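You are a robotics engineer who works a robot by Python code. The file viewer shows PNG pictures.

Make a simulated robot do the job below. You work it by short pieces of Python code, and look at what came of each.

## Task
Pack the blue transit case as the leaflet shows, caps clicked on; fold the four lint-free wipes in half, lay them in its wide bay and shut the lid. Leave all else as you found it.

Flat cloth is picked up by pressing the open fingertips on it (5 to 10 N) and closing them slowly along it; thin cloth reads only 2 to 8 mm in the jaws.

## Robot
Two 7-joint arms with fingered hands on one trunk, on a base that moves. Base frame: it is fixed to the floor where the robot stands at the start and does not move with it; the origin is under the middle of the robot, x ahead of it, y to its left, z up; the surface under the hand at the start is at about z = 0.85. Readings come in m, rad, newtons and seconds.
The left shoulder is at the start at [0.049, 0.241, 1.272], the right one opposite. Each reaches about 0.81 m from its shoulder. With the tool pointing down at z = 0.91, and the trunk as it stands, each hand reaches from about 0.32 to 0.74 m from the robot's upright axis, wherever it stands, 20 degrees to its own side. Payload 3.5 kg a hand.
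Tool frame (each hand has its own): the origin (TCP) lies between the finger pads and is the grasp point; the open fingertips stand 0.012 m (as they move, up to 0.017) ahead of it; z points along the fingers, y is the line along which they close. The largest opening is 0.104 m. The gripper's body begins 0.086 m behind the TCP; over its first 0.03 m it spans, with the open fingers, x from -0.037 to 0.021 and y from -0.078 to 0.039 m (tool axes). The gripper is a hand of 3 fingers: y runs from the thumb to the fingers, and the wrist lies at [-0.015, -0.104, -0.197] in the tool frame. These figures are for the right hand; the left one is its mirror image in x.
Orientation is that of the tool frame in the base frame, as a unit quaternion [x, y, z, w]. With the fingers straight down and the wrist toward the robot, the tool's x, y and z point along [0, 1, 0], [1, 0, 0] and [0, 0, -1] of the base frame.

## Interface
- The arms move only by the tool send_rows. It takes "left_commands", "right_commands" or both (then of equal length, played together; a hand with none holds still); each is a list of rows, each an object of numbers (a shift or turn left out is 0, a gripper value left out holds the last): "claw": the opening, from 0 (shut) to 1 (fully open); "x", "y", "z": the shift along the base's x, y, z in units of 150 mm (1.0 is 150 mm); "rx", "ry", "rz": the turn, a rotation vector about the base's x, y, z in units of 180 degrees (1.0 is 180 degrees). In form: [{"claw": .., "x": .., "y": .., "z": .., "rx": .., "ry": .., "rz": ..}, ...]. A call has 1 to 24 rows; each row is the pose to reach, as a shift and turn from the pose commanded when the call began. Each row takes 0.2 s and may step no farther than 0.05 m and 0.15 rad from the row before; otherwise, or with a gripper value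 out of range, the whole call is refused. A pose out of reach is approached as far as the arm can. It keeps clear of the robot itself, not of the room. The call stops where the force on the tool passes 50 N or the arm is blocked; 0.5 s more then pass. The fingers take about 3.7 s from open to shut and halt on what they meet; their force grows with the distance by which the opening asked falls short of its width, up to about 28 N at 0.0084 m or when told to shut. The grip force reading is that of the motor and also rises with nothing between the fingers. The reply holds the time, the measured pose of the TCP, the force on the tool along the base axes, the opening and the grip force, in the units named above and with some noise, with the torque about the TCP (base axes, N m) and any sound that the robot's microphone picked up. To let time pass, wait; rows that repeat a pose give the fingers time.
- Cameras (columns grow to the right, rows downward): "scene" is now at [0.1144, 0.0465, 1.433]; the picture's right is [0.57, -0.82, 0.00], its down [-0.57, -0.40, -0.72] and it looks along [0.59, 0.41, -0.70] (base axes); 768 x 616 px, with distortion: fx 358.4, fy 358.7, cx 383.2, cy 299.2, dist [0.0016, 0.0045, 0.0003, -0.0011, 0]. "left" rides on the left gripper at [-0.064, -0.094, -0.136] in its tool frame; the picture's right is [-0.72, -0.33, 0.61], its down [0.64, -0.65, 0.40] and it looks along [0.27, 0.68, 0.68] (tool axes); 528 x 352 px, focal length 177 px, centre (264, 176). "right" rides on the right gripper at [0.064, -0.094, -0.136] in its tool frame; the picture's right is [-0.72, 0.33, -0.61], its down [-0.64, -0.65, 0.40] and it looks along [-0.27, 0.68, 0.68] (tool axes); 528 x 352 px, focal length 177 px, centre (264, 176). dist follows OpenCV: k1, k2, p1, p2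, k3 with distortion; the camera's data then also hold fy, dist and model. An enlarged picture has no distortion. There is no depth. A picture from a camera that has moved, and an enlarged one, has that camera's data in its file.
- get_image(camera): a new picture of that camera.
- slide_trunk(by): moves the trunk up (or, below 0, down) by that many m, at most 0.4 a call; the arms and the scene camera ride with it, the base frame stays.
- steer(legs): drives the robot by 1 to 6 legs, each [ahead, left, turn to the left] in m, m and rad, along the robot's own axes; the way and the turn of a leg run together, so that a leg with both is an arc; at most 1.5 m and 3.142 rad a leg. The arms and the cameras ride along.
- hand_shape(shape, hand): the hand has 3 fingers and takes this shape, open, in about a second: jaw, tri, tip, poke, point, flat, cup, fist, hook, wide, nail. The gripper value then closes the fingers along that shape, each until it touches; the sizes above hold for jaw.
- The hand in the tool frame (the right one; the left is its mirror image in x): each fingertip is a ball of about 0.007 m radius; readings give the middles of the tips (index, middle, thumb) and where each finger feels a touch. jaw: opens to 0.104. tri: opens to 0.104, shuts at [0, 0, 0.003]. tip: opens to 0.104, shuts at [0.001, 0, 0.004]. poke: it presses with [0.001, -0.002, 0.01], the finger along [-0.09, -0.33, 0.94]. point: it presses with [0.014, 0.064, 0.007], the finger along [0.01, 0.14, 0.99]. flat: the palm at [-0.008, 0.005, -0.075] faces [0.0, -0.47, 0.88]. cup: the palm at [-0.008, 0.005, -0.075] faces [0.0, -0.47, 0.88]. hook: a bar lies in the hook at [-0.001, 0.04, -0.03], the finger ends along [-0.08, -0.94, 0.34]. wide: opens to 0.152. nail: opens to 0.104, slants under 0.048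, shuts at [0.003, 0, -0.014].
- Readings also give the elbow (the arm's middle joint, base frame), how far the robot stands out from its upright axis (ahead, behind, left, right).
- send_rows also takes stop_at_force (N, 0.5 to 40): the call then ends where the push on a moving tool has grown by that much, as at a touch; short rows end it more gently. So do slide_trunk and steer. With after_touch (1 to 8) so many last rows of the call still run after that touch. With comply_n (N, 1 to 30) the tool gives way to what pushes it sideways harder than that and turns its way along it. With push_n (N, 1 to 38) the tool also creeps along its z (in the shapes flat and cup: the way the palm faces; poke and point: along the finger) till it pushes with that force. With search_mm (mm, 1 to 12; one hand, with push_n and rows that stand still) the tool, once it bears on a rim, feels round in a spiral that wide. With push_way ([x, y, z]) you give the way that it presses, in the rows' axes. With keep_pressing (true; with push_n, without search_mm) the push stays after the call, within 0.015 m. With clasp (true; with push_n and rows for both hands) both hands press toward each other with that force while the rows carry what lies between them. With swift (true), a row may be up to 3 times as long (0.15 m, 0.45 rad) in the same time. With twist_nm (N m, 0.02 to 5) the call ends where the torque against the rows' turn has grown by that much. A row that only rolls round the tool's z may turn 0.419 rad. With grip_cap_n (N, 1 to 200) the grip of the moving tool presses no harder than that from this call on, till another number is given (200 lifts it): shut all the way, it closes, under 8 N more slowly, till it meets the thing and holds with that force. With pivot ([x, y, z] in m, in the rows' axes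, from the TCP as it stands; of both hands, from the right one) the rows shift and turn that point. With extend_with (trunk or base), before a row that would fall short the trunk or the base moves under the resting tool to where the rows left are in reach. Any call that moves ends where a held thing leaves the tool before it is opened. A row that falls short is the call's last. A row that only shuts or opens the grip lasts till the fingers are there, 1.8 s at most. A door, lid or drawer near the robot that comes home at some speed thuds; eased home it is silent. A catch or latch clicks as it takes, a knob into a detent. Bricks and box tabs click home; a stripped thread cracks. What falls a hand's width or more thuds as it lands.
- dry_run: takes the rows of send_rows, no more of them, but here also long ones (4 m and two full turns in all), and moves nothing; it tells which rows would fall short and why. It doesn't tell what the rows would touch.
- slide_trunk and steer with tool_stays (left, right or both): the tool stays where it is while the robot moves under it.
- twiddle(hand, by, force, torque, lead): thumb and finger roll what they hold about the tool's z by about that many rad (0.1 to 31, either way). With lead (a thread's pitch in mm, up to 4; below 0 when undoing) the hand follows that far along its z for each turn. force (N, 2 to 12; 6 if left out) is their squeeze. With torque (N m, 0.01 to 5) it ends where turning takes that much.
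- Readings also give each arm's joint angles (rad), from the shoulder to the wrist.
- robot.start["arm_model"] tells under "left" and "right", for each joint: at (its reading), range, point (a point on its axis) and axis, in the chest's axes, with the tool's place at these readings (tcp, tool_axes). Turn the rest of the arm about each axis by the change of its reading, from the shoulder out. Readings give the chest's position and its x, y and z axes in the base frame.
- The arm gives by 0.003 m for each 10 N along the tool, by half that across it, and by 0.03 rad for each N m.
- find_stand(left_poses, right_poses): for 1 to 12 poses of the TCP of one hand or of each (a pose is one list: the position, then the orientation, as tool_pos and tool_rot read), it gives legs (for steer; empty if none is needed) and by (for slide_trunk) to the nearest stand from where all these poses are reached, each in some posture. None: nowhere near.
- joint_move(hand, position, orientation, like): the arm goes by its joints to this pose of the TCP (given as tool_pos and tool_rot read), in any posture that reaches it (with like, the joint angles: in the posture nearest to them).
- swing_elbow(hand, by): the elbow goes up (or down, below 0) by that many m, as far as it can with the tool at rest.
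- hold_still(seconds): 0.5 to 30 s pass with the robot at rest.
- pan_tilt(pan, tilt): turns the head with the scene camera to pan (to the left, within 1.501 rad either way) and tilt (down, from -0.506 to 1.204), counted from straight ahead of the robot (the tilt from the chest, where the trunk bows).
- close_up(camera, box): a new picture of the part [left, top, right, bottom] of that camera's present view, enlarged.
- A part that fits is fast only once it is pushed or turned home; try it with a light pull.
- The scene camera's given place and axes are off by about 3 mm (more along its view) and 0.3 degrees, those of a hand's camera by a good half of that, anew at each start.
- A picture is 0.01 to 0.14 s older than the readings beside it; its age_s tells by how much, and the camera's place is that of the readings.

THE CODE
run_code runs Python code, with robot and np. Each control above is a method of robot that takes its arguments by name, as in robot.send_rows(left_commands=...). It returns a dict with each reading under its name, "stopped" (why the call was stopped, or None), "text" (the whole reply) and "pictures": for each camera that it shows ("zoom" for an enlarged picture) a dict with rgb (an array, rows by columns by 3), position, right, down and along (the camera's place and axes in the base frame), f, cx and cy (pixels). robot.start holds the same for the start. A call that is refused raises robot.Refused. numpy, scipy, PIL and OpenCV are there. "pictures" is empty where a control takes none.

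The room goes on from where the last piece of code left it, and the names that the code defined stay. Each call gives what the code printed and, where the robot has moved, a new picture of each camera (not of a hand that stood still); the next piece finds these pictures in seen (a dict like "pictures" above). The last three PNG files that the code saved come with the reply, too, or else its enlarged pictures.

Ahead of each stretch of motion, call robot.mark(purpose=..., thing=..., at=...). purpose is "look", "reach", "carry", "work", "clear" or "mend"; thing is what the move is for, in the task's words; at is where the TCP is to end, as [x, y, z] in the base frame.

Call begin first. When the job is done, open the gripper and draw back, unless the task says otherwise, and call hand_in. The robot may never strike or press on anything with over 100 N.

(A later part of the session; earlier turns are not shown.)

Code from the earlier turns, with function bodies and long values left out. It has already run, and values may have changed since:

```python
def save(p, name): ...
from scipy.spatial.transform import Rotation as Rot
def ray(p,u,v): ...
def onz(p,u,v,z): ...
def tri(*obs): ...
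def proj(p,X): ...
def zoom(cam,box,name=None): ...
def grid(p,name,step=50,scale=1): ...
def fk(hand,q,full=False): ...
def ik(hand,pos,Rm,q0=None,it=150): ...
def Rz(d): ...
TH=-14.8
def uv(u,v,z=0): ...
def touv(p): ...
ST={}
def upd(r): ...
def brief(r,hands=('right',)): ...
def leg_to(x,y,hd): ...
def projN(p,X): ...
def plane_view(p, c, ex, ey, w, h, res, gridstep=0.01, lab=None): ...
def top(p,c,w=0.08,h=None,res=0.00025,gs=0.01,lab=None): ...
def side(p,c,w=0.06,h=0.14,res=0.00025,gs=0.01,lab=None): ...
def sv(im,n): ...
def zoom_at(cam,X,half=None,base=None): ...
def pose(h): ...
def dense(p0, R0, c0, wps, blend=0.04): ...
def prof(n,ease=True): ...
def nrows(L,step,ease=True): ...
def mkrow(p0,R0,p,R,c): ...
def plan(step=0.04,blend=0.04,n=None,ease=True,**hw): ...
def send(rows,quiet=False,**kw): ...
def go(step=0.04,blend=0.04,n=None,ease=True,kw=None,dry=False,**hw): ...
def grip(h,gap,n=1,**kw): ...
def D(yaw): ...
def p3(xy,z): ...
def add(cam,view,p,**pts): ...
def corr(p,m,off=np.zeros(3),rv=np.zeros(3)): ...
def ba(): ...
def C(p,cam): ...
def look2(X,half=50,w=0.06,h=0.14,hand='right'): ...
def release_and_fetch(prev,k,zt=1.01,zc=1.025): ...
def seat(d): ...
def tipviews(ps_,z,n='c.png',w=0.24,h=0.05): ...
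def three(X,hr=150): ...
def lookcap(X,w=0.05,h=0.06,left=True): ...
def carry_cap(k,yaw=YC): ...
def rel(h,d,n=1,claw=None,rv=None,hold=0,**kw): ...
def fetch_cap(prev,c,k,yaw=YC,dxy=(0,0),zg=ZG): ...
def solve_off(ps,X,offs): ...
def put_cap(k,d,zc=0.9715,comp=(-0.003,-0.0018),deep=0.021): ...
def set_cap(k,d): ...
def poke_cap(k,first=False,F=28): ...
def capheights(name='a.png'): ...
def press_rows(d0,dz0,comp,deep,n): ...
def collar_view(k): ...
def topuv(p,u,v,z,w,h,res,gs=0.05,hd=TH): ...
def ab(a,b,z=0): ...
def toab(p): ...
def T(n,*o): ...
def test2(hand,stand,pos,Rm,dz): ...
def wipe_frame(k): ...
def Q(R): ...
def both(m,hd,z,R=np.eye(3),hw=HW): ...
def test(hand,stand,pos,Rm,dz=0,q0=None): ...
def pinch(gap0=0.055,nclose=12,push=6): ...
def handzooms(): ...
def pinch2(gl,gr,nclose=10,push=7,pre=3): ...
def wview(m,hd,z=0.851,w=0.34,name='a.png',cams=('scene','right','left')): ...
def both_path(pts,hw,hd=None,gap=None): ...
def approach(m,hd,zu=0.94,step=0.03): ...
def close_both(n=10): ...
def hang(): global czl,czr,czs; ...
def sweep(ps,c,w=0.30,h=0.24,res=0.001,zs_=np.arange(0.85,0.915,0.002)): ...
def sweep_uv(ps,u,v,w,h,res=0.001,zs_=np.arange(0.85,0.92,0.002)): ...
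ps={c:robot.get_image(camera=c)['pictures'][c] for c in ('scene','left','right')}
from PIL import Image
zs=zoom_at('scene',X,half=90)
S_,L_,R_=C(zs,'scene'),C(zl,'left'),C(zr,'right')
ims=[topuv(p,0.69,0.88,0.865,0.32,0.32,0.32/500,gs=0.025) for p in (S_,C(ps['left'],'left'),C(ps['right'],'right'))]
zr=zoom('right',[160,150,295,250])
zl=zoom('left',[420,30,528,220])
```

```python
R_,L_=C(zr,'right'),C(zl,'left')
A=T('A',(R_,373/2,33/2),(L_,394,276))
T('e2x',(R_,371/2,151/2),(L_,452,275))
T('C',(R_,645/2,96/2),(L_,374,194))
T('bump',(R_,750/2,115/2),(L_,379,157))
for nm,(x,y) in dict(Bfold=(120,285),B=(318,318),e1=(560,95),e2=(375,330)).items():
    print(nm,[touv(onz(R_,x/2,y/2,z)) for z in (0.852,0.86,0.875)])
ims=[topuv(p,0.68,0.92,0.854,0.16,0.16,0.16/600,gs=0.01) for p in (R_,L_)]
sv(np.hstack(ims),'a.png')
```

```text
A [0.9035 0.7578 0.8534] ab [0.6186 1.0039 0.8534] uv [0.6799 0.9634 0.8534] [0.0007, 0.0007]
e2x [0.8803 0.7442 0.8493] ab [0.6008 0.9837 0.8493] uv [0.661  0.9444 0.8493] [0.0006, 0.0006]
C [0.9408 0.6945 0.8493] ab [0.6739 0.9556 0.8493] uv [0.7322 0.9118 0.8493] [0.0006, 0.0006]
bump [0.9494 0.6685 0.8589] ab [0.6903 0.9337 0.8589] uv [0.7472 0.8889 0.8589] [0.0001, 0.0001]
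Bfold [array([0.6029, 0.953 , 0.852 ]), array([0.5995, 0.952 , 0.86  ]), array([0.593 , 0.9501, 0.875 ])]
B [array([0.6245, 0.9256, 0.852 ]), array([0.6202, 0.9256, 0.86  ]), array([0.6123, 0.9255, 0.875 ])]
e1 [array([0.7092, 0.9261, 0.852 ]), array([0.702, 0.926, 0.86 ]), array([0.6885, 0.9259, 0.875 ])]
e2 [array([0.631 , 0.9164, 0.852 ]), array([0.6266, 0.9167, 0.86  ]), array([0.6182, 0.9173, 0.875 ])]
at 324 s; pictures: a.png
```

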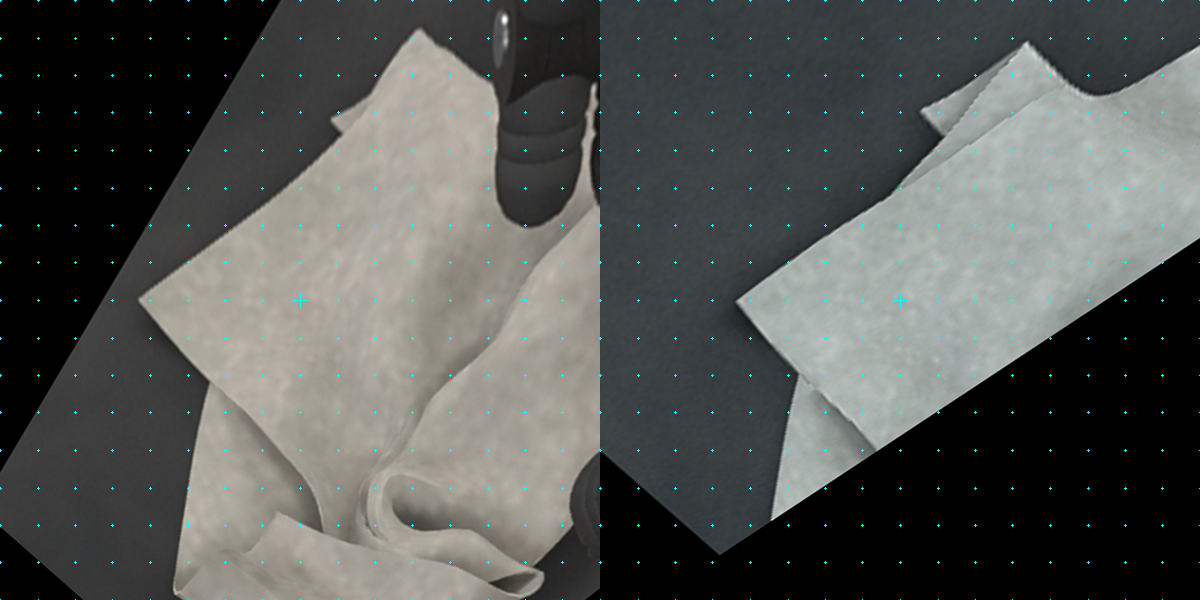

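```python
pA=uv(0.691,0.933,0.8645); RA=D(TH-54)
print(test('left',(*uv(0.23,0.74)[:2],np.radians(TH)),pA,RA,-0.027))
W=dict(left=[(uv(0.691,0.935,0.93),RA,0.035),(pA,RA,0.035)],right=[(uv(0.62,0.80,0.99),D(TH+8),0.04),(uv(0.66,0.70,1.02),D(TH+8),0.04)])
r=go(dry=True,step=0.028,**W)
```

```text
(array([ 0.7761,  0.4159, -0.8255,  1.524 ,  1.0591, -1.1623, -0.512 ]), 0.0, 0.82, array([0.6619, 0.9985, 1.0367]))
14 rows: every row is in reach
left fingertips at the last pose, as now bent (base frame): [[0.911, 0.696, 0.861], [0.927, 0.702, 0.861], [0.896, 0.754, 0.862]]
right fingertips at the last pose, as now bent (base frame): [[0.844, 0.511, 1.016], [0.842, 0.494, 1.016], [0.789, 0.511, 1.017]]
at 324 s; pictures: scene
```

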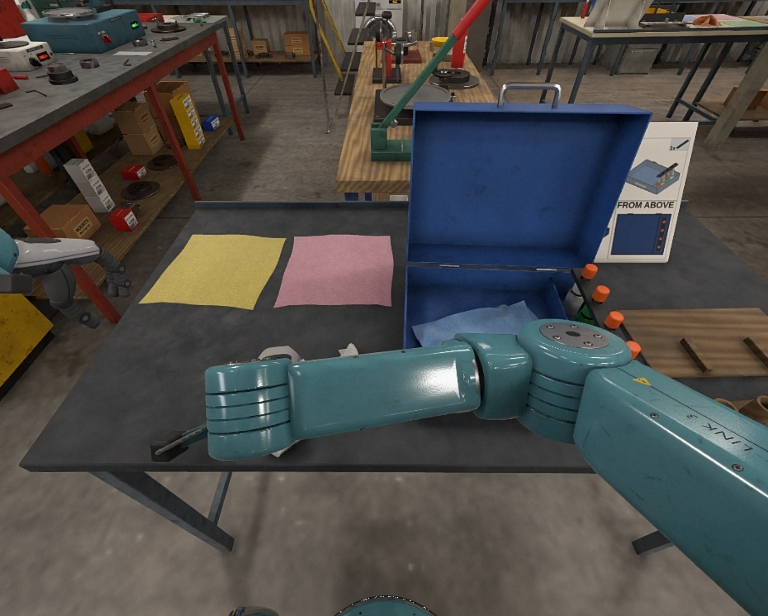

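```python
robot.mark(purpose='reach',thing='corner of the white wipe',at=list(map(float,pA)))
r=go(step=0.028,**W)
print(ST['left_fingertips'])
zs=zoom_at('scene',uv(0.68,0.89,0.86),half=85); save(zs,'a.png')
zl=zoom_at('left',pA,half=75); save(zl,'b.png')
zr=zoom_at('right',uv(0.68,0.89,0.86),half=110); save(zr,'c.png')
```

```text
t=326.9 stop=None | left pos [0.9062 0.7257 0.8646] F [0.6 0.1 0.8] T [ 0.04  0.09 -0.02] gap 0.0364 gf 0.1 | right pos [0.817  0.5085 1.0197] F [-1.   1.  -0.1] T [-0.12 -0.13 -0.07] gap 0.0400 gf 0.1
[[-0.0065, 0.024, 0.0035], [0.0114, 0.0245, 0.0027], [0.0002, -0.0255, 0.0028]]
at 327 s; pictures: scene, right, left, a.png, b.png, c.png
```

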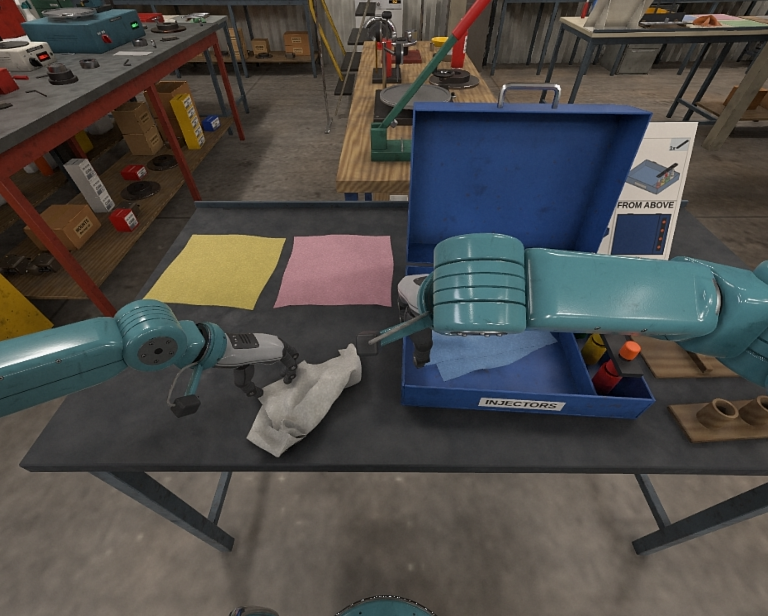

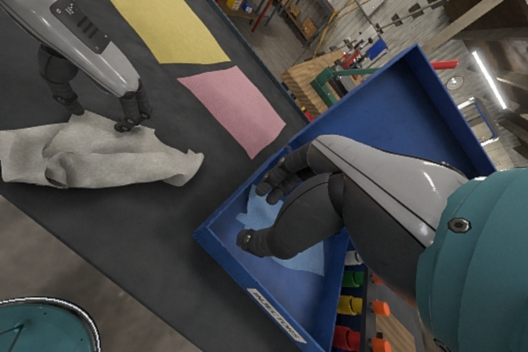

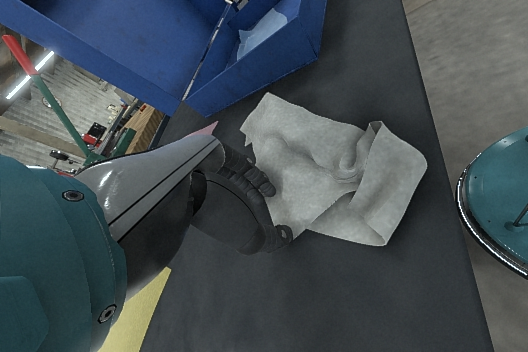

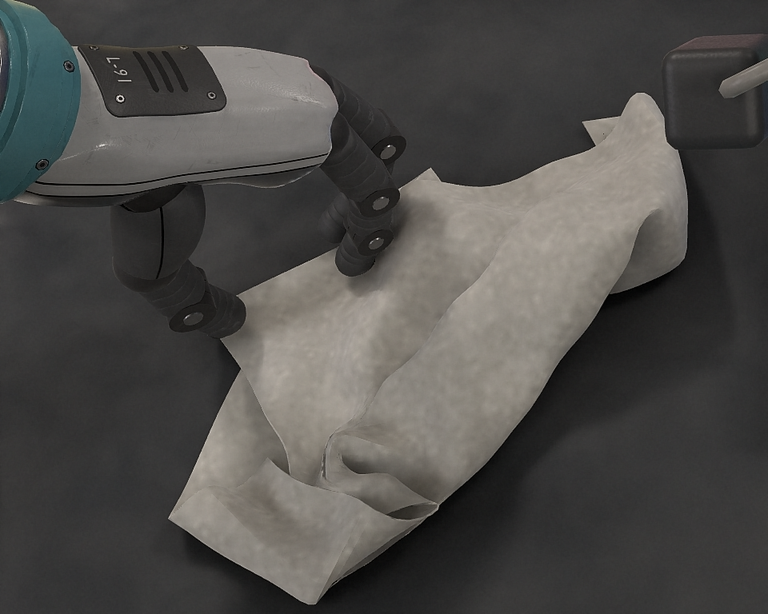

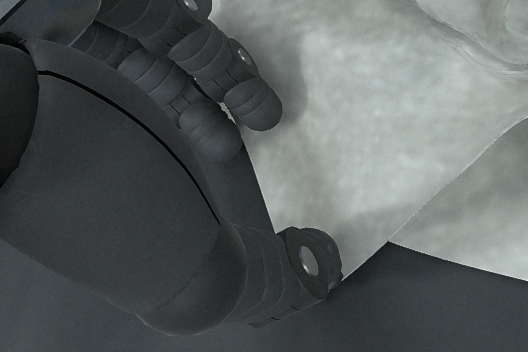

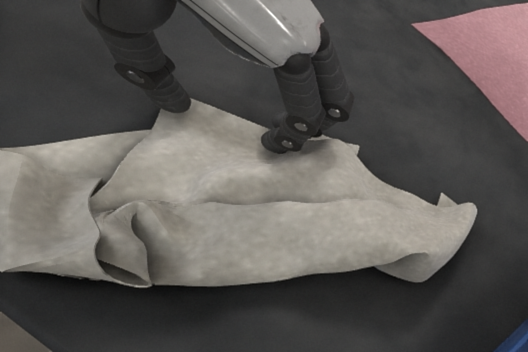

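```python
robot.mark(purpose='work',thing='corner of the white wipe',at=list(map(float,uv(0.70,0.96,0.93))))
grip('left',0.035,n=3,push_n=6.0); print(ST['left_fingertips'])
grip('left',0.0,n=3,push_n=6.0); print(ST['left_fingertips'])
zs=zoom_at('scene',uv(0.68,0.89,0.86),half=85); save(zs,'a.png')
zl=zoom_at('left',pA,half=75); save(zl,'b.png')
zr=zoom_at('right',uv(0.68,0.89,0.86),half=110); save(zr,'c.png')
```

```text
t=327.7 stop=None | left pos [0.9067 0.725  0.8626] F [-0.4  0.4  4.9] T [-0.09  0.05 -0.01] gap 0.0364 gf 0.0
[[-0.0062, 0.0233, 0.0039], [0.0114, 0.0245, 0.0027], [0.0002, -0.0255, 0.0028]]
t=330.6 stop=None | left pos [0.9076 0.7252 0.8614] F [2.  0.3 4.6] T [-0.04  0.04  0.01] gap 0.0000 gf 28.3
[[-0.0066, -0.0008, 0.0028], [0.0114, -0.0059, 0.0012], [0.0011, -0.0064, 0.0007]]
at 332 s; pictures: scene, left, a.png, b.png, c.png
```

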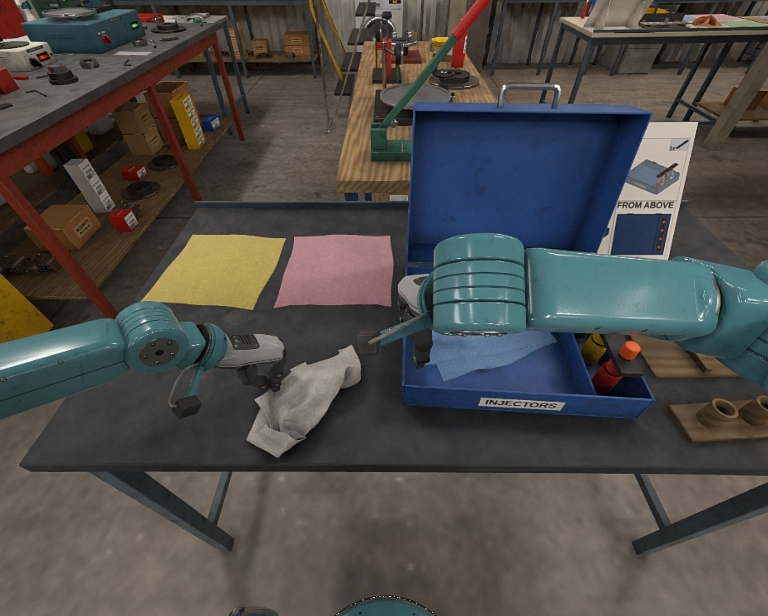

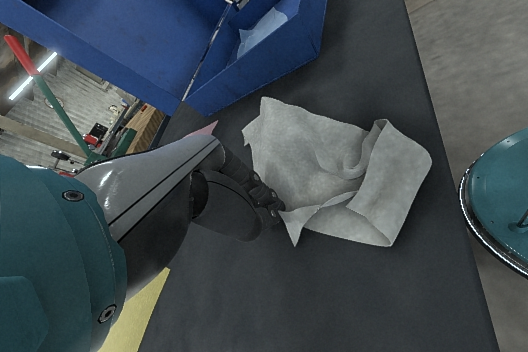

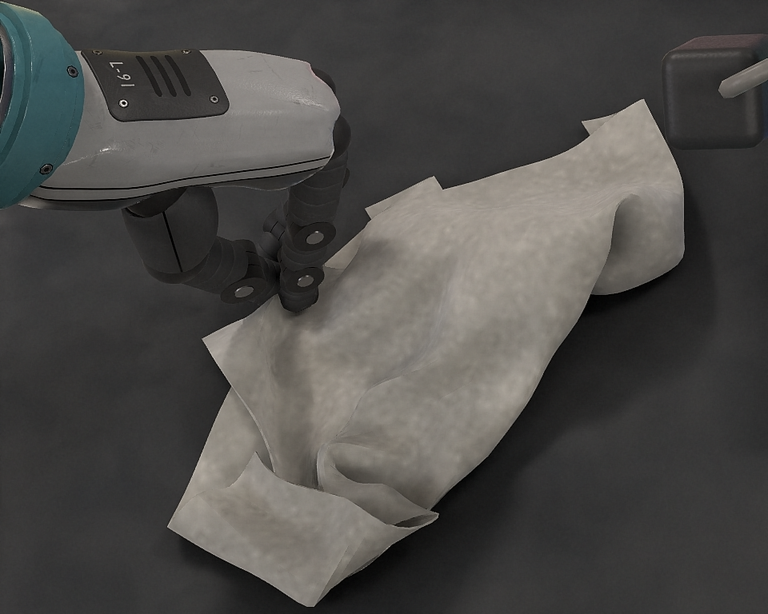

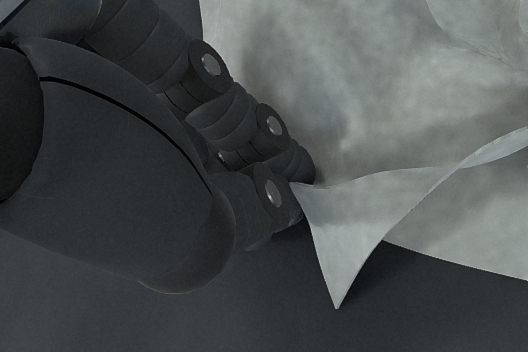

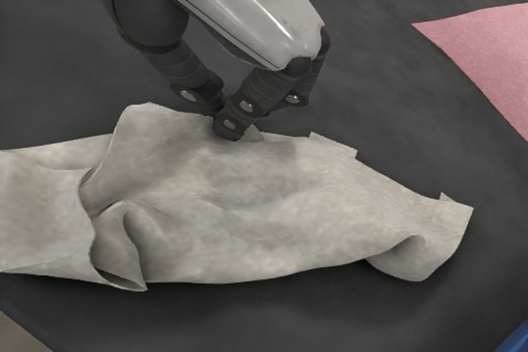

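```python
r=go(left=[(uv(0.691,0.935,0.892),RA,0.0)],step=0.012)
print(ST['left_fingertips'])
zs=zoom_at('scene',uv(0.68,0.89,0.86),half=85); save(zs,'a.png')
zl=zoom_at('left',uv(0.675,0.925,0.86),half=75); save(zl,'b.png')
zr=zoom_at('right',uv(0.68,0.89,0.86),half=110); save(zr,'c.png')
```

```text
t=332.6 stop=None | left pos [0.9053 0.7279 0.8898] F [ 0.5  0.  -0.7] T [-0.04  0.06 -0.05] gap 0.0000 gf 28.2
[[-0.0067, -0.0004, 0.0027], [0.011, -0.0062, 0.0011], [0.0015, -0.0039, -0.0002]]
at 333 s; pictures: scene, left, a.png, b.png, c.png
```

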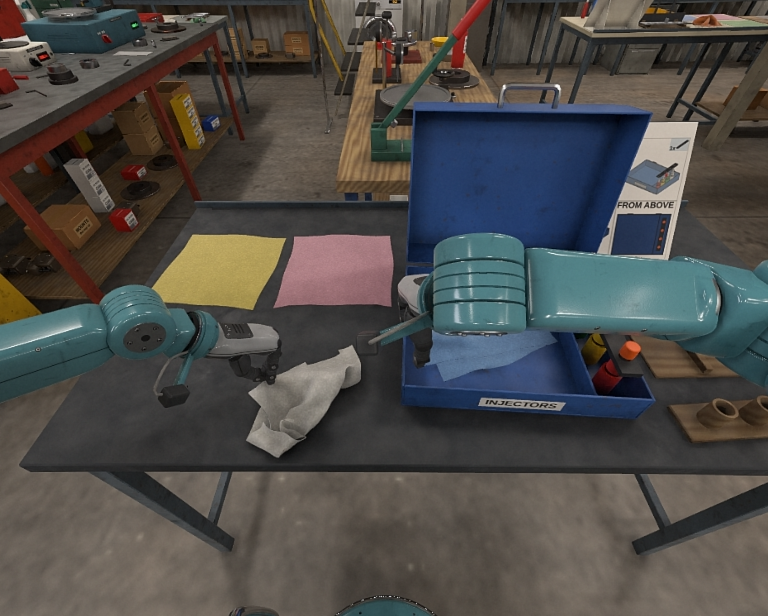

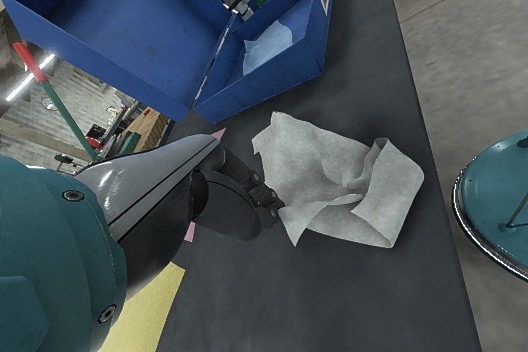

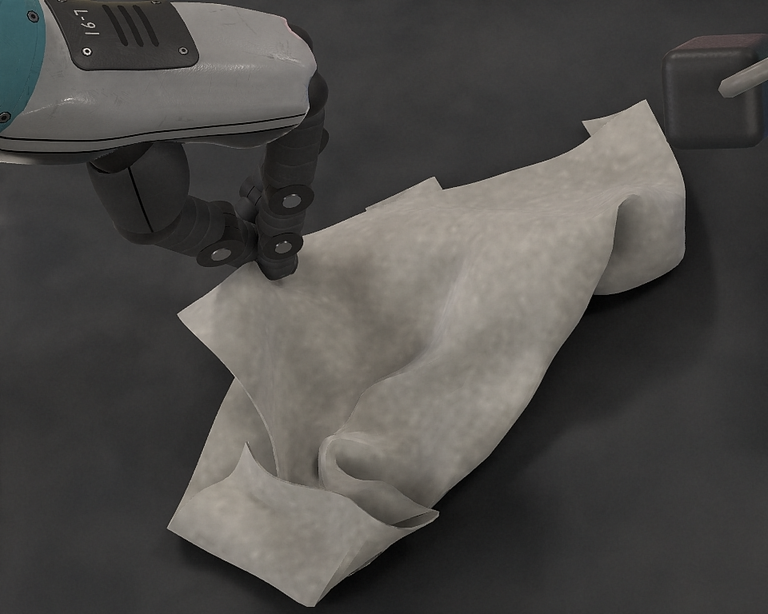

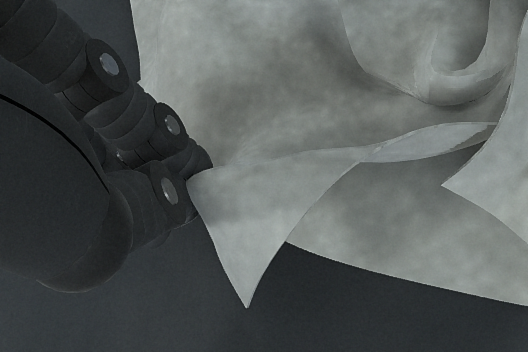

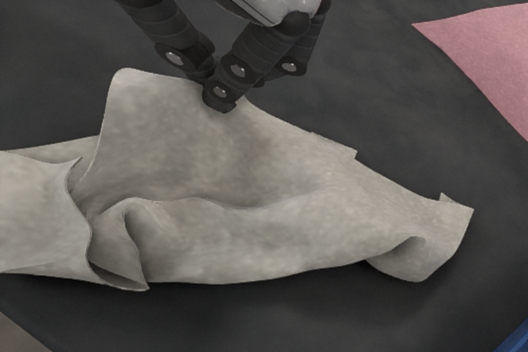

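```python
robot.mark(purpose='mend',thing='white wipe, to shake out its edge',at=list(map(float,uv(0.72,1.01,1.03))))
r=go(left=[(uv(0.70,0.95,0.96),RA,0.0),(uv(0.72,1.01,1.03),D(TH-40),0.0)],step=0.016)
print(ST['left_fingertips'])
def look3(X,hs=110,hl=110,hr=130):
    global zs,zl,zr,S_,L_,R_
    zs=zoom_at('scene',X,half=hs); save(zs,'a.png')
    zl=zoom_at('left',X,half=hl); save(zl,'b.png')
    zr=zoom_at('right',X,half=hr); save(zr,'c.png')
    S_,L_,R_=C(zs,'scene'),C(zl,'left'),C(zr,'right')
look3(uv(0.69,0.94,0.92))
```

```text
t=335.4 stop=None | left pos [0.9543 0.7927 1.0303] F [ 0.1 -0.9  0. ] T [ 0.12  0.02 -0.01] gap 0.0000 gf 28.6
[[-0.0067, -0.0004, 0.0027], [0.011, -0.0062, 0.0011], [0.0015, -0.0039, -0.0002]]
at 336 s; pictures: scene, left, a.png, b.png, c.png
```

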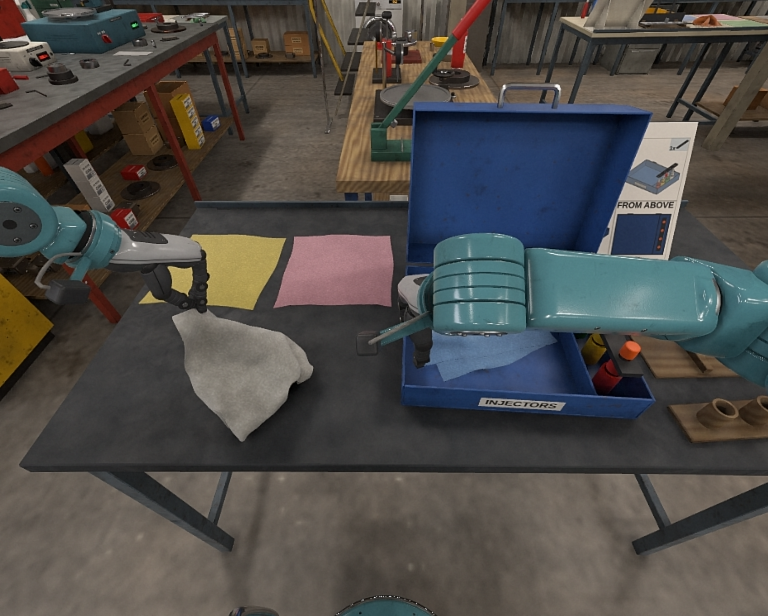

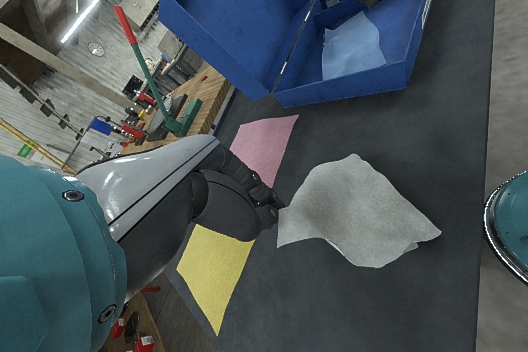

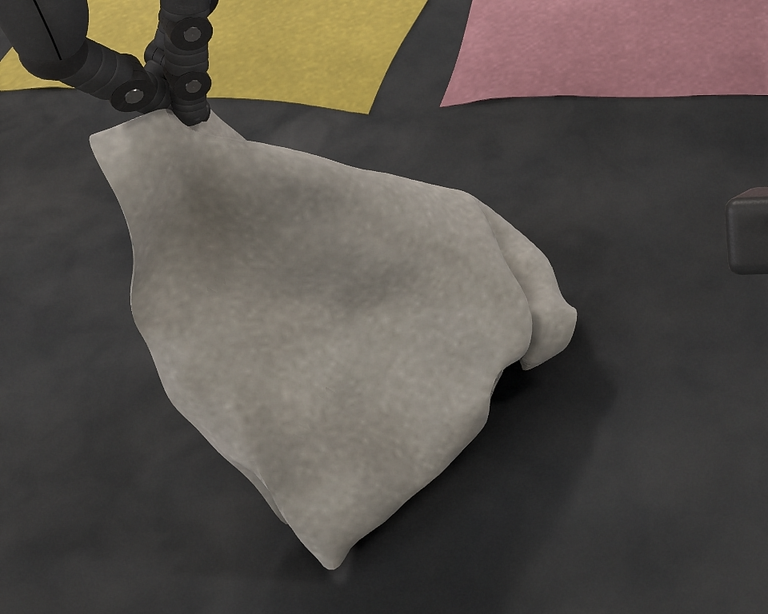

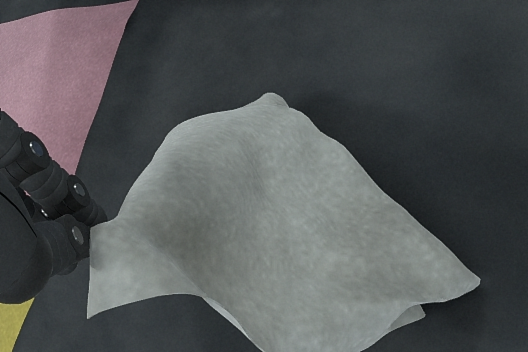

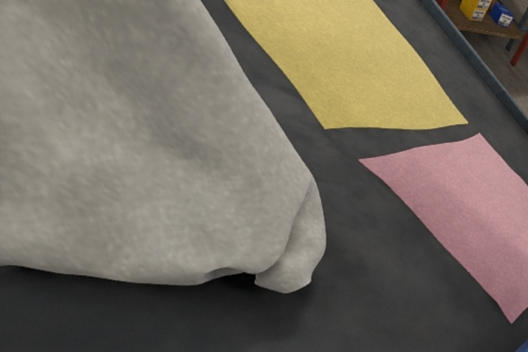

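```python
W=dict(left=[(uv(0.70,0.96,1.19),D(TH-40),0.0)])
rows=plan(step=0.018,**W)
print(robot.dry_run(left_commands=rows['left'])['text'])
robot.mark(purpose='mend',thing='white wipe, hang it to free its corners',at=list(map(float,uv(0.70,0.96,1.19))))
r=send(rows)
look3(uv(0.70,0.96,1.02),hs=140,hl=130,hr=160)
```

```text
every row is in reach
left fingertips at the last pose, as now bent (base frame): [[0.916, 0.745, 1.187], [0.927, 0.76, 1.189], [0.92, 0.753, 1.19]]
t=338.6 stop=None | left pos [0.9223 0.7493 1.1897] F [ 0.4  0.1 -0.6] T [-0.01  0.04 -0.05] gap 0.0000 gf 27.8
at 340 s; pictures: scene, left, a.png, b.png, c.png
```

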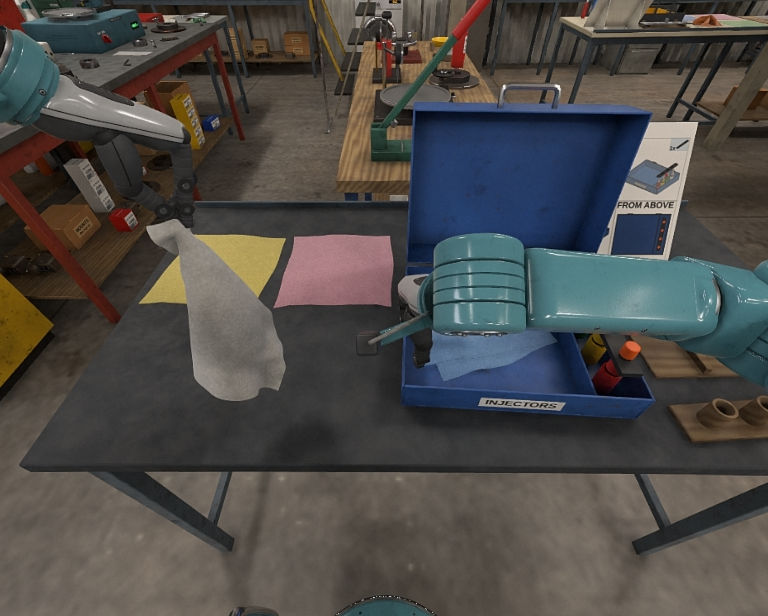

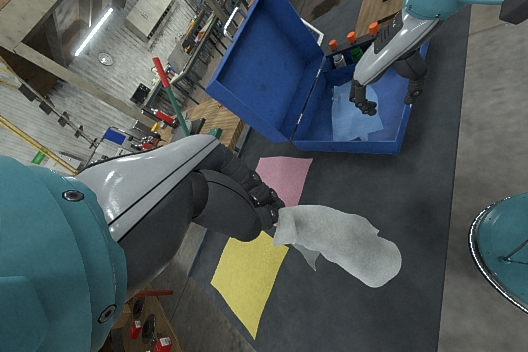

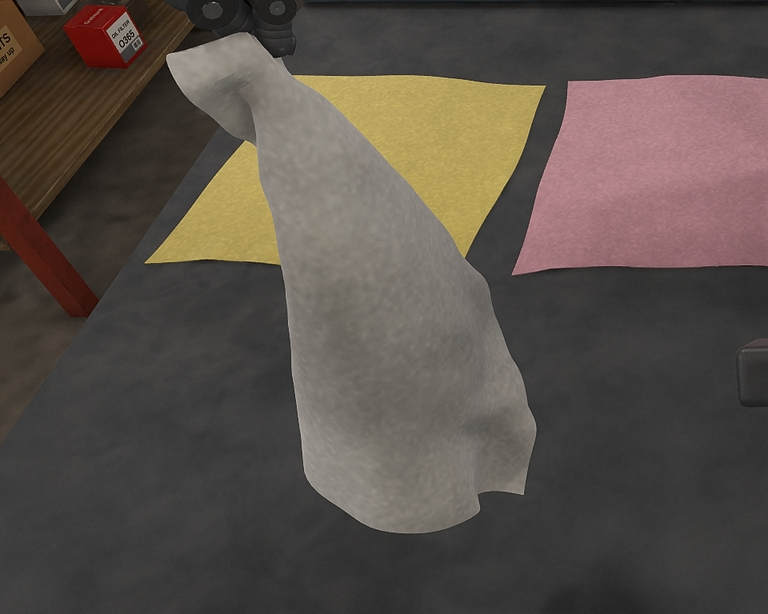

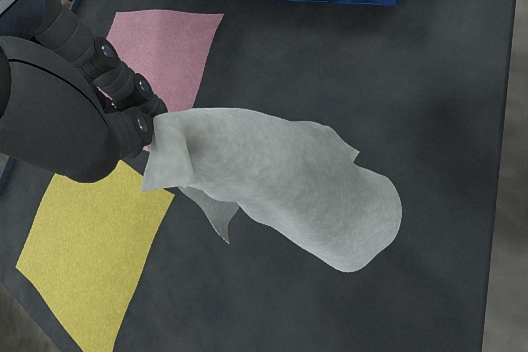

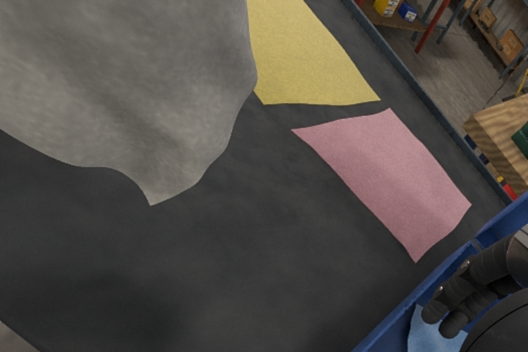

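```python
K=T('K',(S_,524,494),(L_,358,152),(R_,150,206))
tp=pose('left')[0]
print('dist',np.linalg.norm(K-tp))
for z in (0.9,0.94,0.97,1.0): 
    X=onz(L_,228,243,z); print(z,touv(X),np.linalg.norm(X-tp),proj(S_,X),proj(C(seen['right'],'right'),X) if 'right' in seen else '')
pr=robot.get_image(camera='right')['pictures']['right']
sv(np.array(Image.fromarray(pr['rgb']).resize((1056,704),Image.LANCZOS)),'c.png')
```

```text
K [0.8699 0.7068 0.9004] ab [0.6028 0.945  0.9004] uv [0.6605 0.9056 0.9004] [0.0036, 0.0013, 0.0029]
dist 0.2970670266644405
0.9 [0.7632 1.0369 0.9   ] 0.3062565895754286 [361.9661 356.2339] [94.8504 33.3722]
0.94 [0.7466 1.0309 0.94  ] 0.26364430152332446 [341.1679 337.0856] [83.4129  8.1555]
0.97 [0.7341 1.0263 0.97  ] 0.23196175994780444 [323.6405 320.9486] [ 72.0404 -16.918 ]
1.0 [0.7216 1.0218 1.    ] 0.20064130942135291 [304.1516 303.0056] [ 56.9772 -50.1284]
at 342 s; pictures: c.png
```

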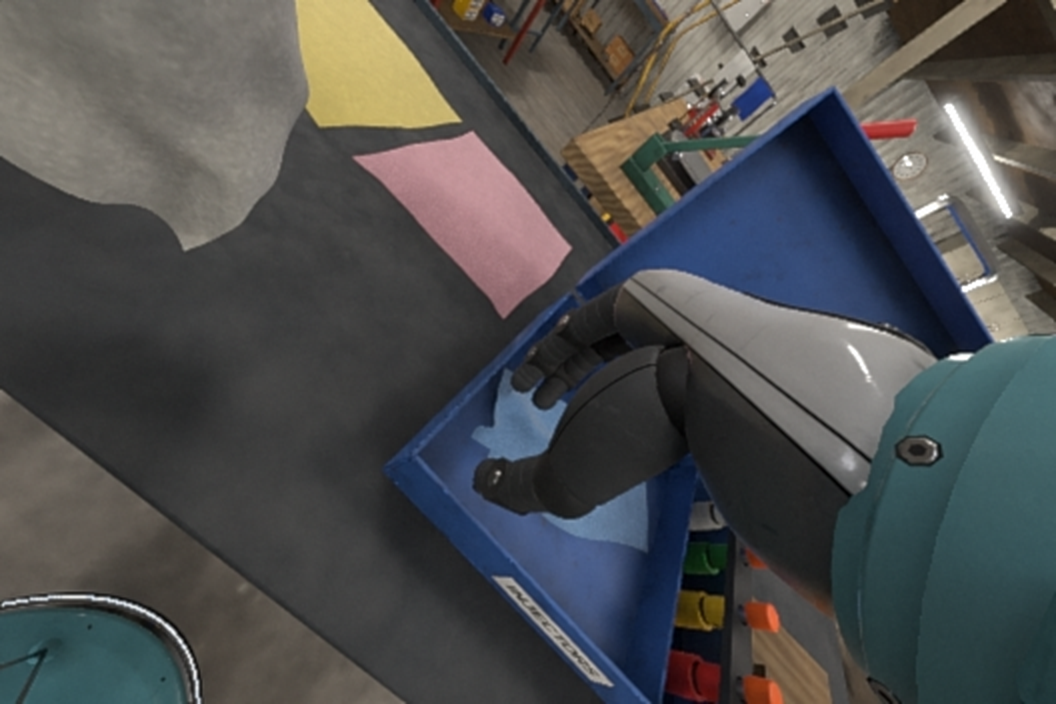

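```python
print(np.round(ST['left_joints'],2) if 'left_joints' in ST else [k for k in ST])
am=robot.start['arm_model']['left']
print([np.round(j['range'],2) for j in (am['joints'] if 'joints' in am else [])] or am.keys())
for yaw in (-110,-130,-150):
    rows=plan(step=0.03,left=[(uv(0.68,0.99,1.20),D(TH+yaw),0.0)])
    print(yaw,len(rows['left']),robot.dry_run(left_commands=rows['left'])['text'].split('\n')[0], test('left',(*uv(0.23,0.74)[:2],np.radians(TH)),uv(0.68,0.99,1.2),D(TH+yaw),-0.027))
```

```text
['stopped', 'time', 'left_tool_pos', 'left_tool_rot', 'left_ft_force', 'left_wrist_torque', 'left_finger_gap', 'left_gripper_force', 'left_shape', 'left_fingertips', 'left_joint angles', 'left_elbow', 'right_tool_pos', 'right_tool_rot', 'right_ft_force', 'right_wrist_torque', 'right_finger_gap', 'right_gripper_force', 'right_shape', 'right_fingertips', 'right_joint angles', 'right_elbow', 'trunk travel left (down, up)', 'robot x, y, heading', 'stands out', 'chest position', 'chest axes', 'head pan, tilt', 'arm_model', "right joints allow a turn about the tool's z of", 'left_mean force', 'right_mean force', 'right_touch', 'stopped in row 11 (right hand)', 'stopped in row 10 (right hand)', 'heard', 'stopped in row 9 (right hand)', 'stopped in row 8 (right hand)', "left joints allow a turn about the tool's z of", 'stopped in row 6 (left hand)', 'left_touch', 'stopped in row 8 (left hand)', 'stopped in row 2 (left hand)', 'stopped in row 1 (right hand)', 'stopped in row 5 (left hand)']
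dict_keys(['at', 'range', 'point', 'axis', 'slides', 'tcp', 'tool_axes'])
-110 15 every row is in reach (array([ 1.9171,  0.4063, -1.4957,  0.9818,  2.3355, -1.7911, -1.4072]), 0.0, 0.22, array([0.746 , 0.9885, 1.3192]))
-130 19 every row is in reach (array([ 1.9774,  0.2348, -1.6798,  0.728 ,  2.4402, -2.003 , -1.8151]), 0.0, 0.0, array([0.7535, 0.938 , 1.3344]))
-150 23 every row is in reach (array([ 2.0334, -0.0134, -2.1007,  0.3709,  2.6439, -2.0071, -2.3445]), 0.1199, 0.0, array([0.753 , 0.8668, 1.3401]))
at 342 s; pictures: scene
```

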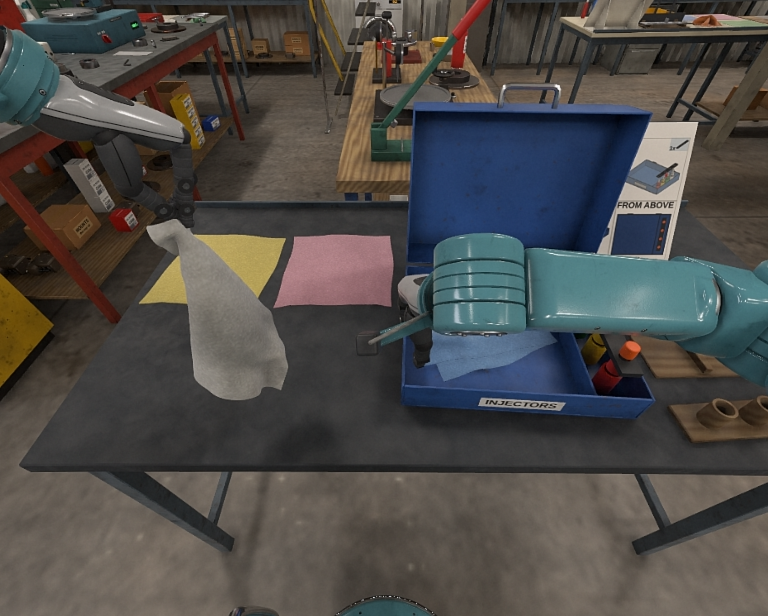

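```python
def DR(yaw,roll=0,pitch=0):
    return Rz(TH+yaw)@Rot.from_euler('x',roll,degrees=True).as_matrix()@Rot.from_euler('y',-pitch,degrees=True).as_matrix()@D(0)
W=dict(left=[(uv(0.68,0.99,1.20),D(TH-130),0.0)],right=[(uv(0.70,0.79,1.0),DR(15,35),0.05)])
rows=plan(step=0.03,**W)
print(robot.dry_run(left_commands=rows['left'],right_commands=rows['right'])['text'])
robot.mark(purpose='mend',thing='white wipe, turn its free corner to the right hand',at=list(map(float,uv(0.68,0.99,1.20))))
r=send(rows)
print(np.round(ST['left_joint angles'],2))
look3(uv(0.68,0.99,1.02),hs=140,hl=130,hr=160)
```

```text
every row is in reach
left fingertips at the last pose, as now bent (base frame): [[0.906, 0.789, 1.197], [0.921, 0.778, 1.199], [0.914, 0.785, 1.2]]
right fingertips at the last pose, as now bent (base frame): [[0.905, 0.592, 1.0], [0.905, 0.578, 0.991], [0.85, 0.586, 0.998]]
t=345.8 stop=None | left pos [0.9097 0.7835 1.1995] F [ 0.8 -0.3 -0.2] T [0.07 0.12 0.01] gap 0.0000 gf 28.1 | right pos [0.879  0.5854 1.0002] F [0.2 0.6 1.1] T [-0.2   0.13  0.04] gap 0.0490 gf 0.0
[ 1.82  0.75 -1.27  1.27  2.27 -1.99 -1.43]
at 347 s; pictures: scene, right, left, a.png, b.png, c.png
```

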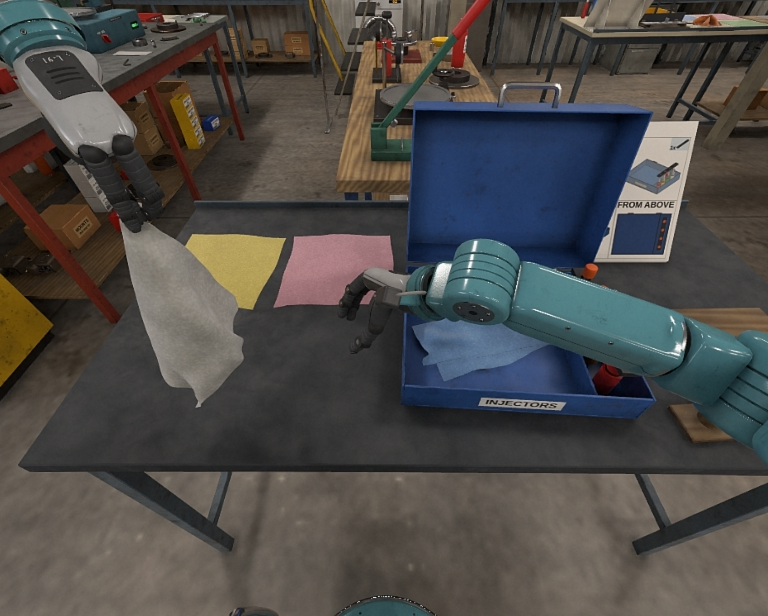

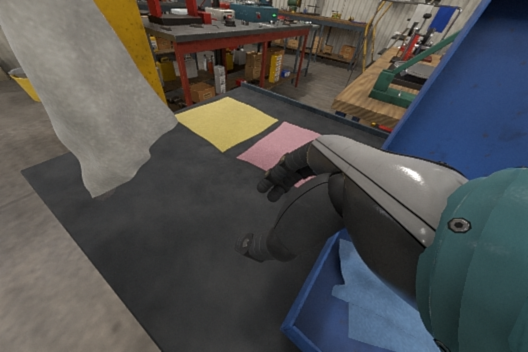

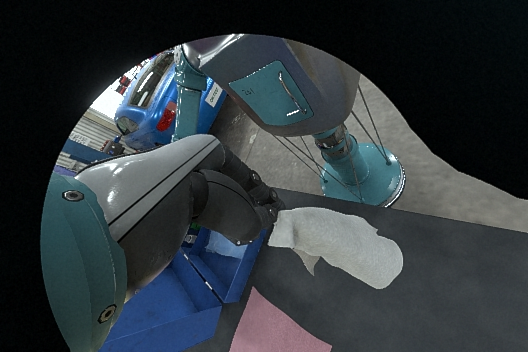

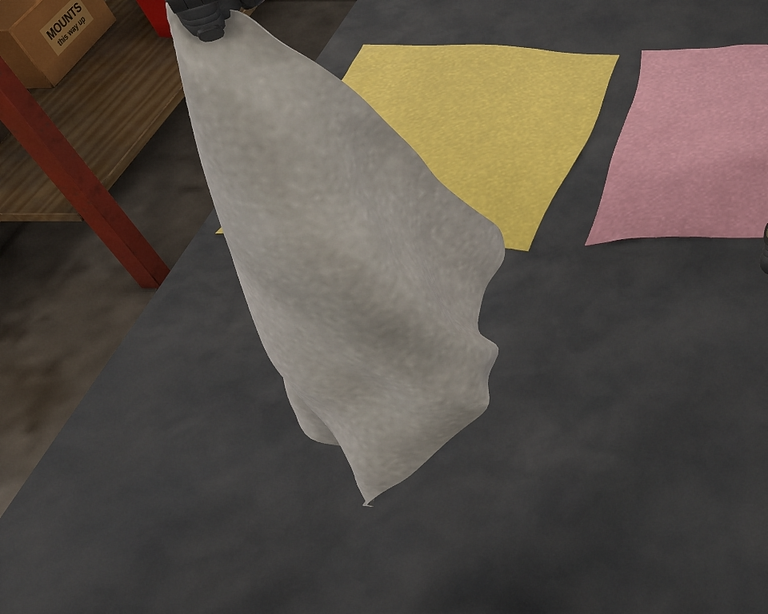

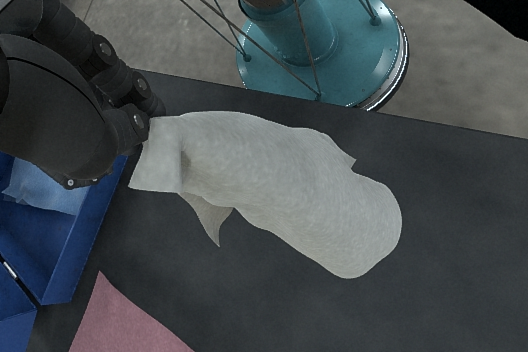

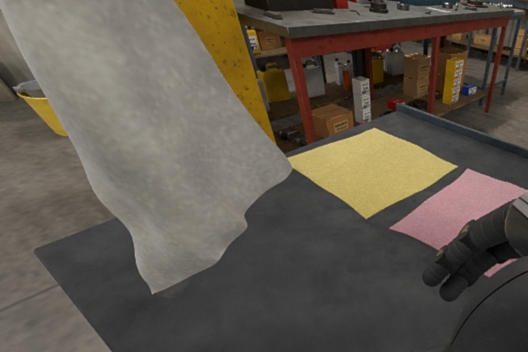

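```python
tp=pose('left')[0]; print(touv(tp))
K=T('K',(S_,366,505),(L_,356,160),(R_,152,294)); print(np.linalg.norm(K-tp))
F=T('F',(S_,503,250),(R_,292,168)); print(np.linalg.norm(F-tp), proj(L_,F))
F2=T('F2',(S_,498,348),(R_,246,228)); print(np.linalg.norm(F2-tp), proj(L_,F2))
F3=T('F3',(S_,488,405),(R_,215,266)); print(np.linalg.norm(F3-tp), proj(L_,F3))
for z in (0.95,0.97,0.99,1.01): 
    X=onz(L_,218,246,z); print(z,touv(X),np.linalg.norm(X-tp),proj(S_,X),proj(R_,X))
pr=robot.get_image(camera='right')['pictures']['right']
zr2=zoom('right',[110,70,230,190]); save(zr2,'c.png')
zl2=zoom('left',[280,230,350,290]); save(zl2,'b.png')
zs2=zoom('scene',[190,270,270,370]); save(zs2,'a.png')
```

```text
[0.6794 0.9899 1.1995]
K [0.8691 0.8353 0.9105] ab [0.5615 1.0667 0.9105] uv [0.6269 1.0296 0.9105] [0.0046, 0.006, 0.0095]
0.29642735199903003
F [0.9515 0.7318 1.0155] ab [0.6724 0.9944 1.0155] uv [0.733  0.9506 1.0155] [0.0063, 0.0063]
0.19563753483454388 [205.5409 220.7683]
F2 [0.904  0.7426 0.9872] ab [0.6239 0.9897 0.9872] uv [0.6844 0.9489 0.9872] [0.0033, 0.0033]
0.21632679003646724 [231.9584 170.8042]
F3 [0.8763 0.7507 0.9717] ab [0.595  0.9886 0.9717] uv [0.6555 0.9496 0.9717] [0.0002, 0.0002]
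0.232529865712054 [246.6231 145.4117]
0.95 [0.7578 0.9389 0.95  ] 0.2664521952417793 [564.2357 282.8456] [334.1385 228.0154]
0.97 [0.7544 0.9475 0.97  ] 0.24515032409776424 [540.3134 265.021 ] [322.0437 210.0202]
0.99 [0.7511 0.9561 0.99  ] 0.22398902777957463 [514.9886 246.1512] [308.7362 190.2207]
1.01 [0.7477 0.9647 1.01  ] 0.2030122701473089 [488.1341 226.1416] [294.0239 168.3311]
at 347 s; pictures: c.png, b.png, a.png
```

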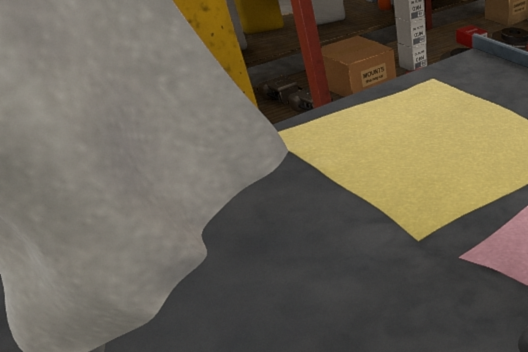

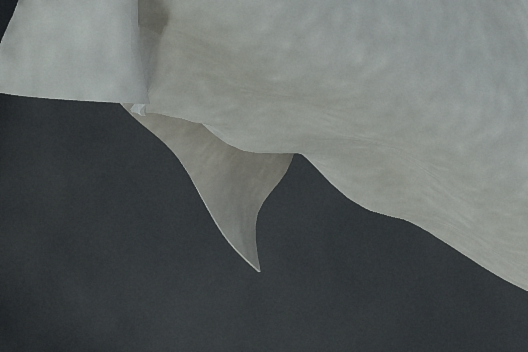

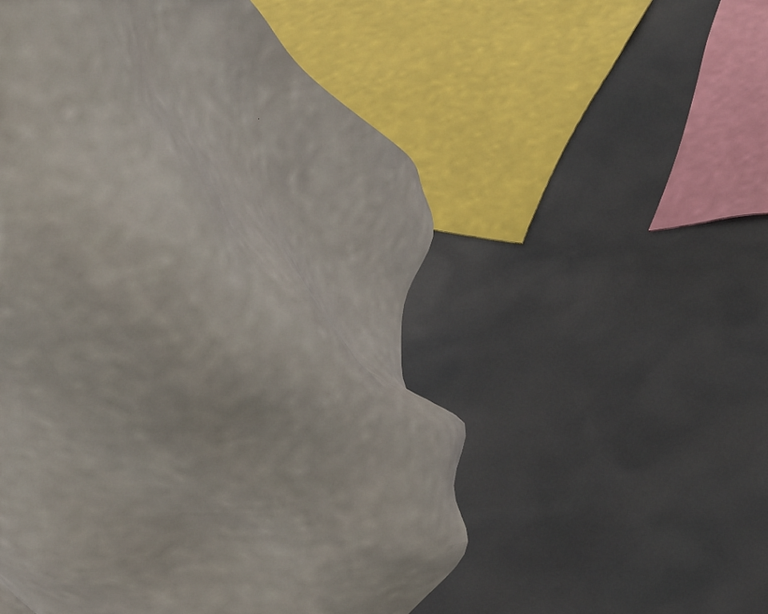

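```python
st=(*uv(0.23,0.74)[:2],np.radians(TH))
for ap in [(0.63,0.82),(0.62,0.86),(0.65,0.80)]:
  for yl in (-130,-145):
    print('L',ap,yl,test('left',st,uv(*ap,1.19),D(TH+yl),-0.027,np.array(ST['left_joint angles']))[:3])
for P in [(0.76,0.77,1.01),(0.67,0.775,1.015)]:
  for yw,ro in [(90,25),(105,25),(105,10),(90,10)]:
    print('R',P,yw,ro,test('right',st,uv(*P),DR(yw,ro),-0.027,np.array(ST['right_joint angles']))[:3])
print(ST['right_joint angles'],robot.start['arm_model']['right']['range'])
```

```text
L (0.63, 0.82) -130 (array([ 1.8673,  0.1189, -1.39  ,  1.167 ,  2.3272, -1.7059, -1.3082]), 0.0, 0.3)
L (0.63, 0.82) -145 (array([ 1.9299,  0.017 , -1.5009,  1.0135,  2.422 , -1.8444, -1.5982]), 0.0, 0.16)
L (0.62, 0.86) -130 (array([ 1.8736,  0.2474, -1.4091,  1.2756,  2.3573, -1.7125, -1.3256]), 0.0, 0.29)
L (0.62, 0.86) -145 (array([ 1.9418,  0.154 , -1.5277,  1.1498,  2.4485, -1.8354, -1.6088]), 0.0, 0.17)
L (0.65, 0.8) -130 (array([ 1.8794,  0.0027, -1.4044,  0.9817,  2.3172, -1.7412, -1.37  ]), 0.0, 0.27)
L (0.65, 0.8) -145 (array([ 1.934 , -0.123 , -1.5135,  0.7776,  2.4031, -1.9073, -1.6754]), 0.0, 0.1)
R (0.76, 0.77, 1.01) 90 25 (array([ 1.3773,  0.4258, -1.1923,  0.9927,  1.9519, -1.4488, -0.6856]), 0.0, 0.56)
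R (0.76, 0.77, 1.01) 105 25 (array([ 1.4789,  0.2433, -1.3238,  0.6461,  2.0579, -1.6468, -1.0263]), 0.0, 0.36)
R (0.76, 0.77, 1.01) 105 10 (array([ 1.4205,  0.4636, -1.2611,  1.1451,  1.9052, -1.3982, -0.9123]), 0.0, 0.61)
R (0.76, 0.77, 1.01) 90 10 (array([ 1.3626,  0.5633, -1.2111,  1.3446,  1.777 , -1.2502, -0.5924]), 0.0, 0.76)
R (0.67, 0.775, 1.015) 90 25 (array([ 1.276 ,  0.6174, -1.1821,  1.5591,  1.8874, -1.2864, -0.359 ]), 0.0, 0.72)
R (0.67, 0.775, 1.015) 105 25 (array([ 1.3652,  0.5088, -1.2768,  1.3731,  2.0161, -1.4336, -0.6367]), 0.0, 0.57)
R (0.67, 0.775, 1.015) 105 10 (array([ 1.3596,  0.622 , -1.2666,  1.6509,  1.8322, -1.2622, -0.59  ]), 0.0, 0.74)
R (0.67, 0.775, 1.015) 90 10 (array([ 1.3383,  0.7028, -1.2651,  1.7976,  1.6835, -1.1314, -0.2698]), 0.0, 0.72)
[1.134, 0.473, -1.23, 1.908, 0.794, -1.0, 1.314] [[-1.15192, 2.96706], [-0.40143, 2.56563], [-2.56563, 2.56563], [0.03491, 2.51327], [-2.86234, 2.86234], [-2.00713, 2.00713], [-3.00197, 3.00197]]
at 347 s; pictures: none, as the robot has not moved
```

```python
W=dict(left=[(uv(0.63,0.83,1.195),D(TH-138),0.0)],right=[(uv(0.765,0.76,1.02),DR(60,25),0.055),(uv(0.77,0.78,1.02),DR(100,18),0.055)])
rows=plan(step=0.028,**W)
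t=robot.dry_run(left_commands=rows['left'],right_commands=rows['right'])['text']; print(len(rows['left']),t)
if t.startswith('every'):
    robot.mark(purpose='reach',thing='second corner of the white wipe',at=list(map(float,uv(0.77,0.78,1.02))))
    r=send(rows)
    print(np.round(ST['left_joint angles'],2))
    look3(uv(0.66,0.80,1.02),hs=110,hl=110,hr=130)
```

```text
20 right hand would fall short: row 18, 19, 20 (row 18: the arm is stretched; short by 0.005 m and 0.105 rad; the last pose is in reach with the trunk moved by -0.1 m; with extend_with the robot looks for a place from which the rows are in reach)
left fingertips at the last pose, as now bent (base frame): [[0.818, 0.647, 1.193], [0.832, 0.634, 1.194], [0.824, 0.642, 1.195]]
right fingertips at the last pose, as now bent (base frame): [[0.939, 0.589, 1.018], [0.955, 0.588, 1.013], [0.939, 0.525, 1.017]]
at 347 s; pictures: scene
```

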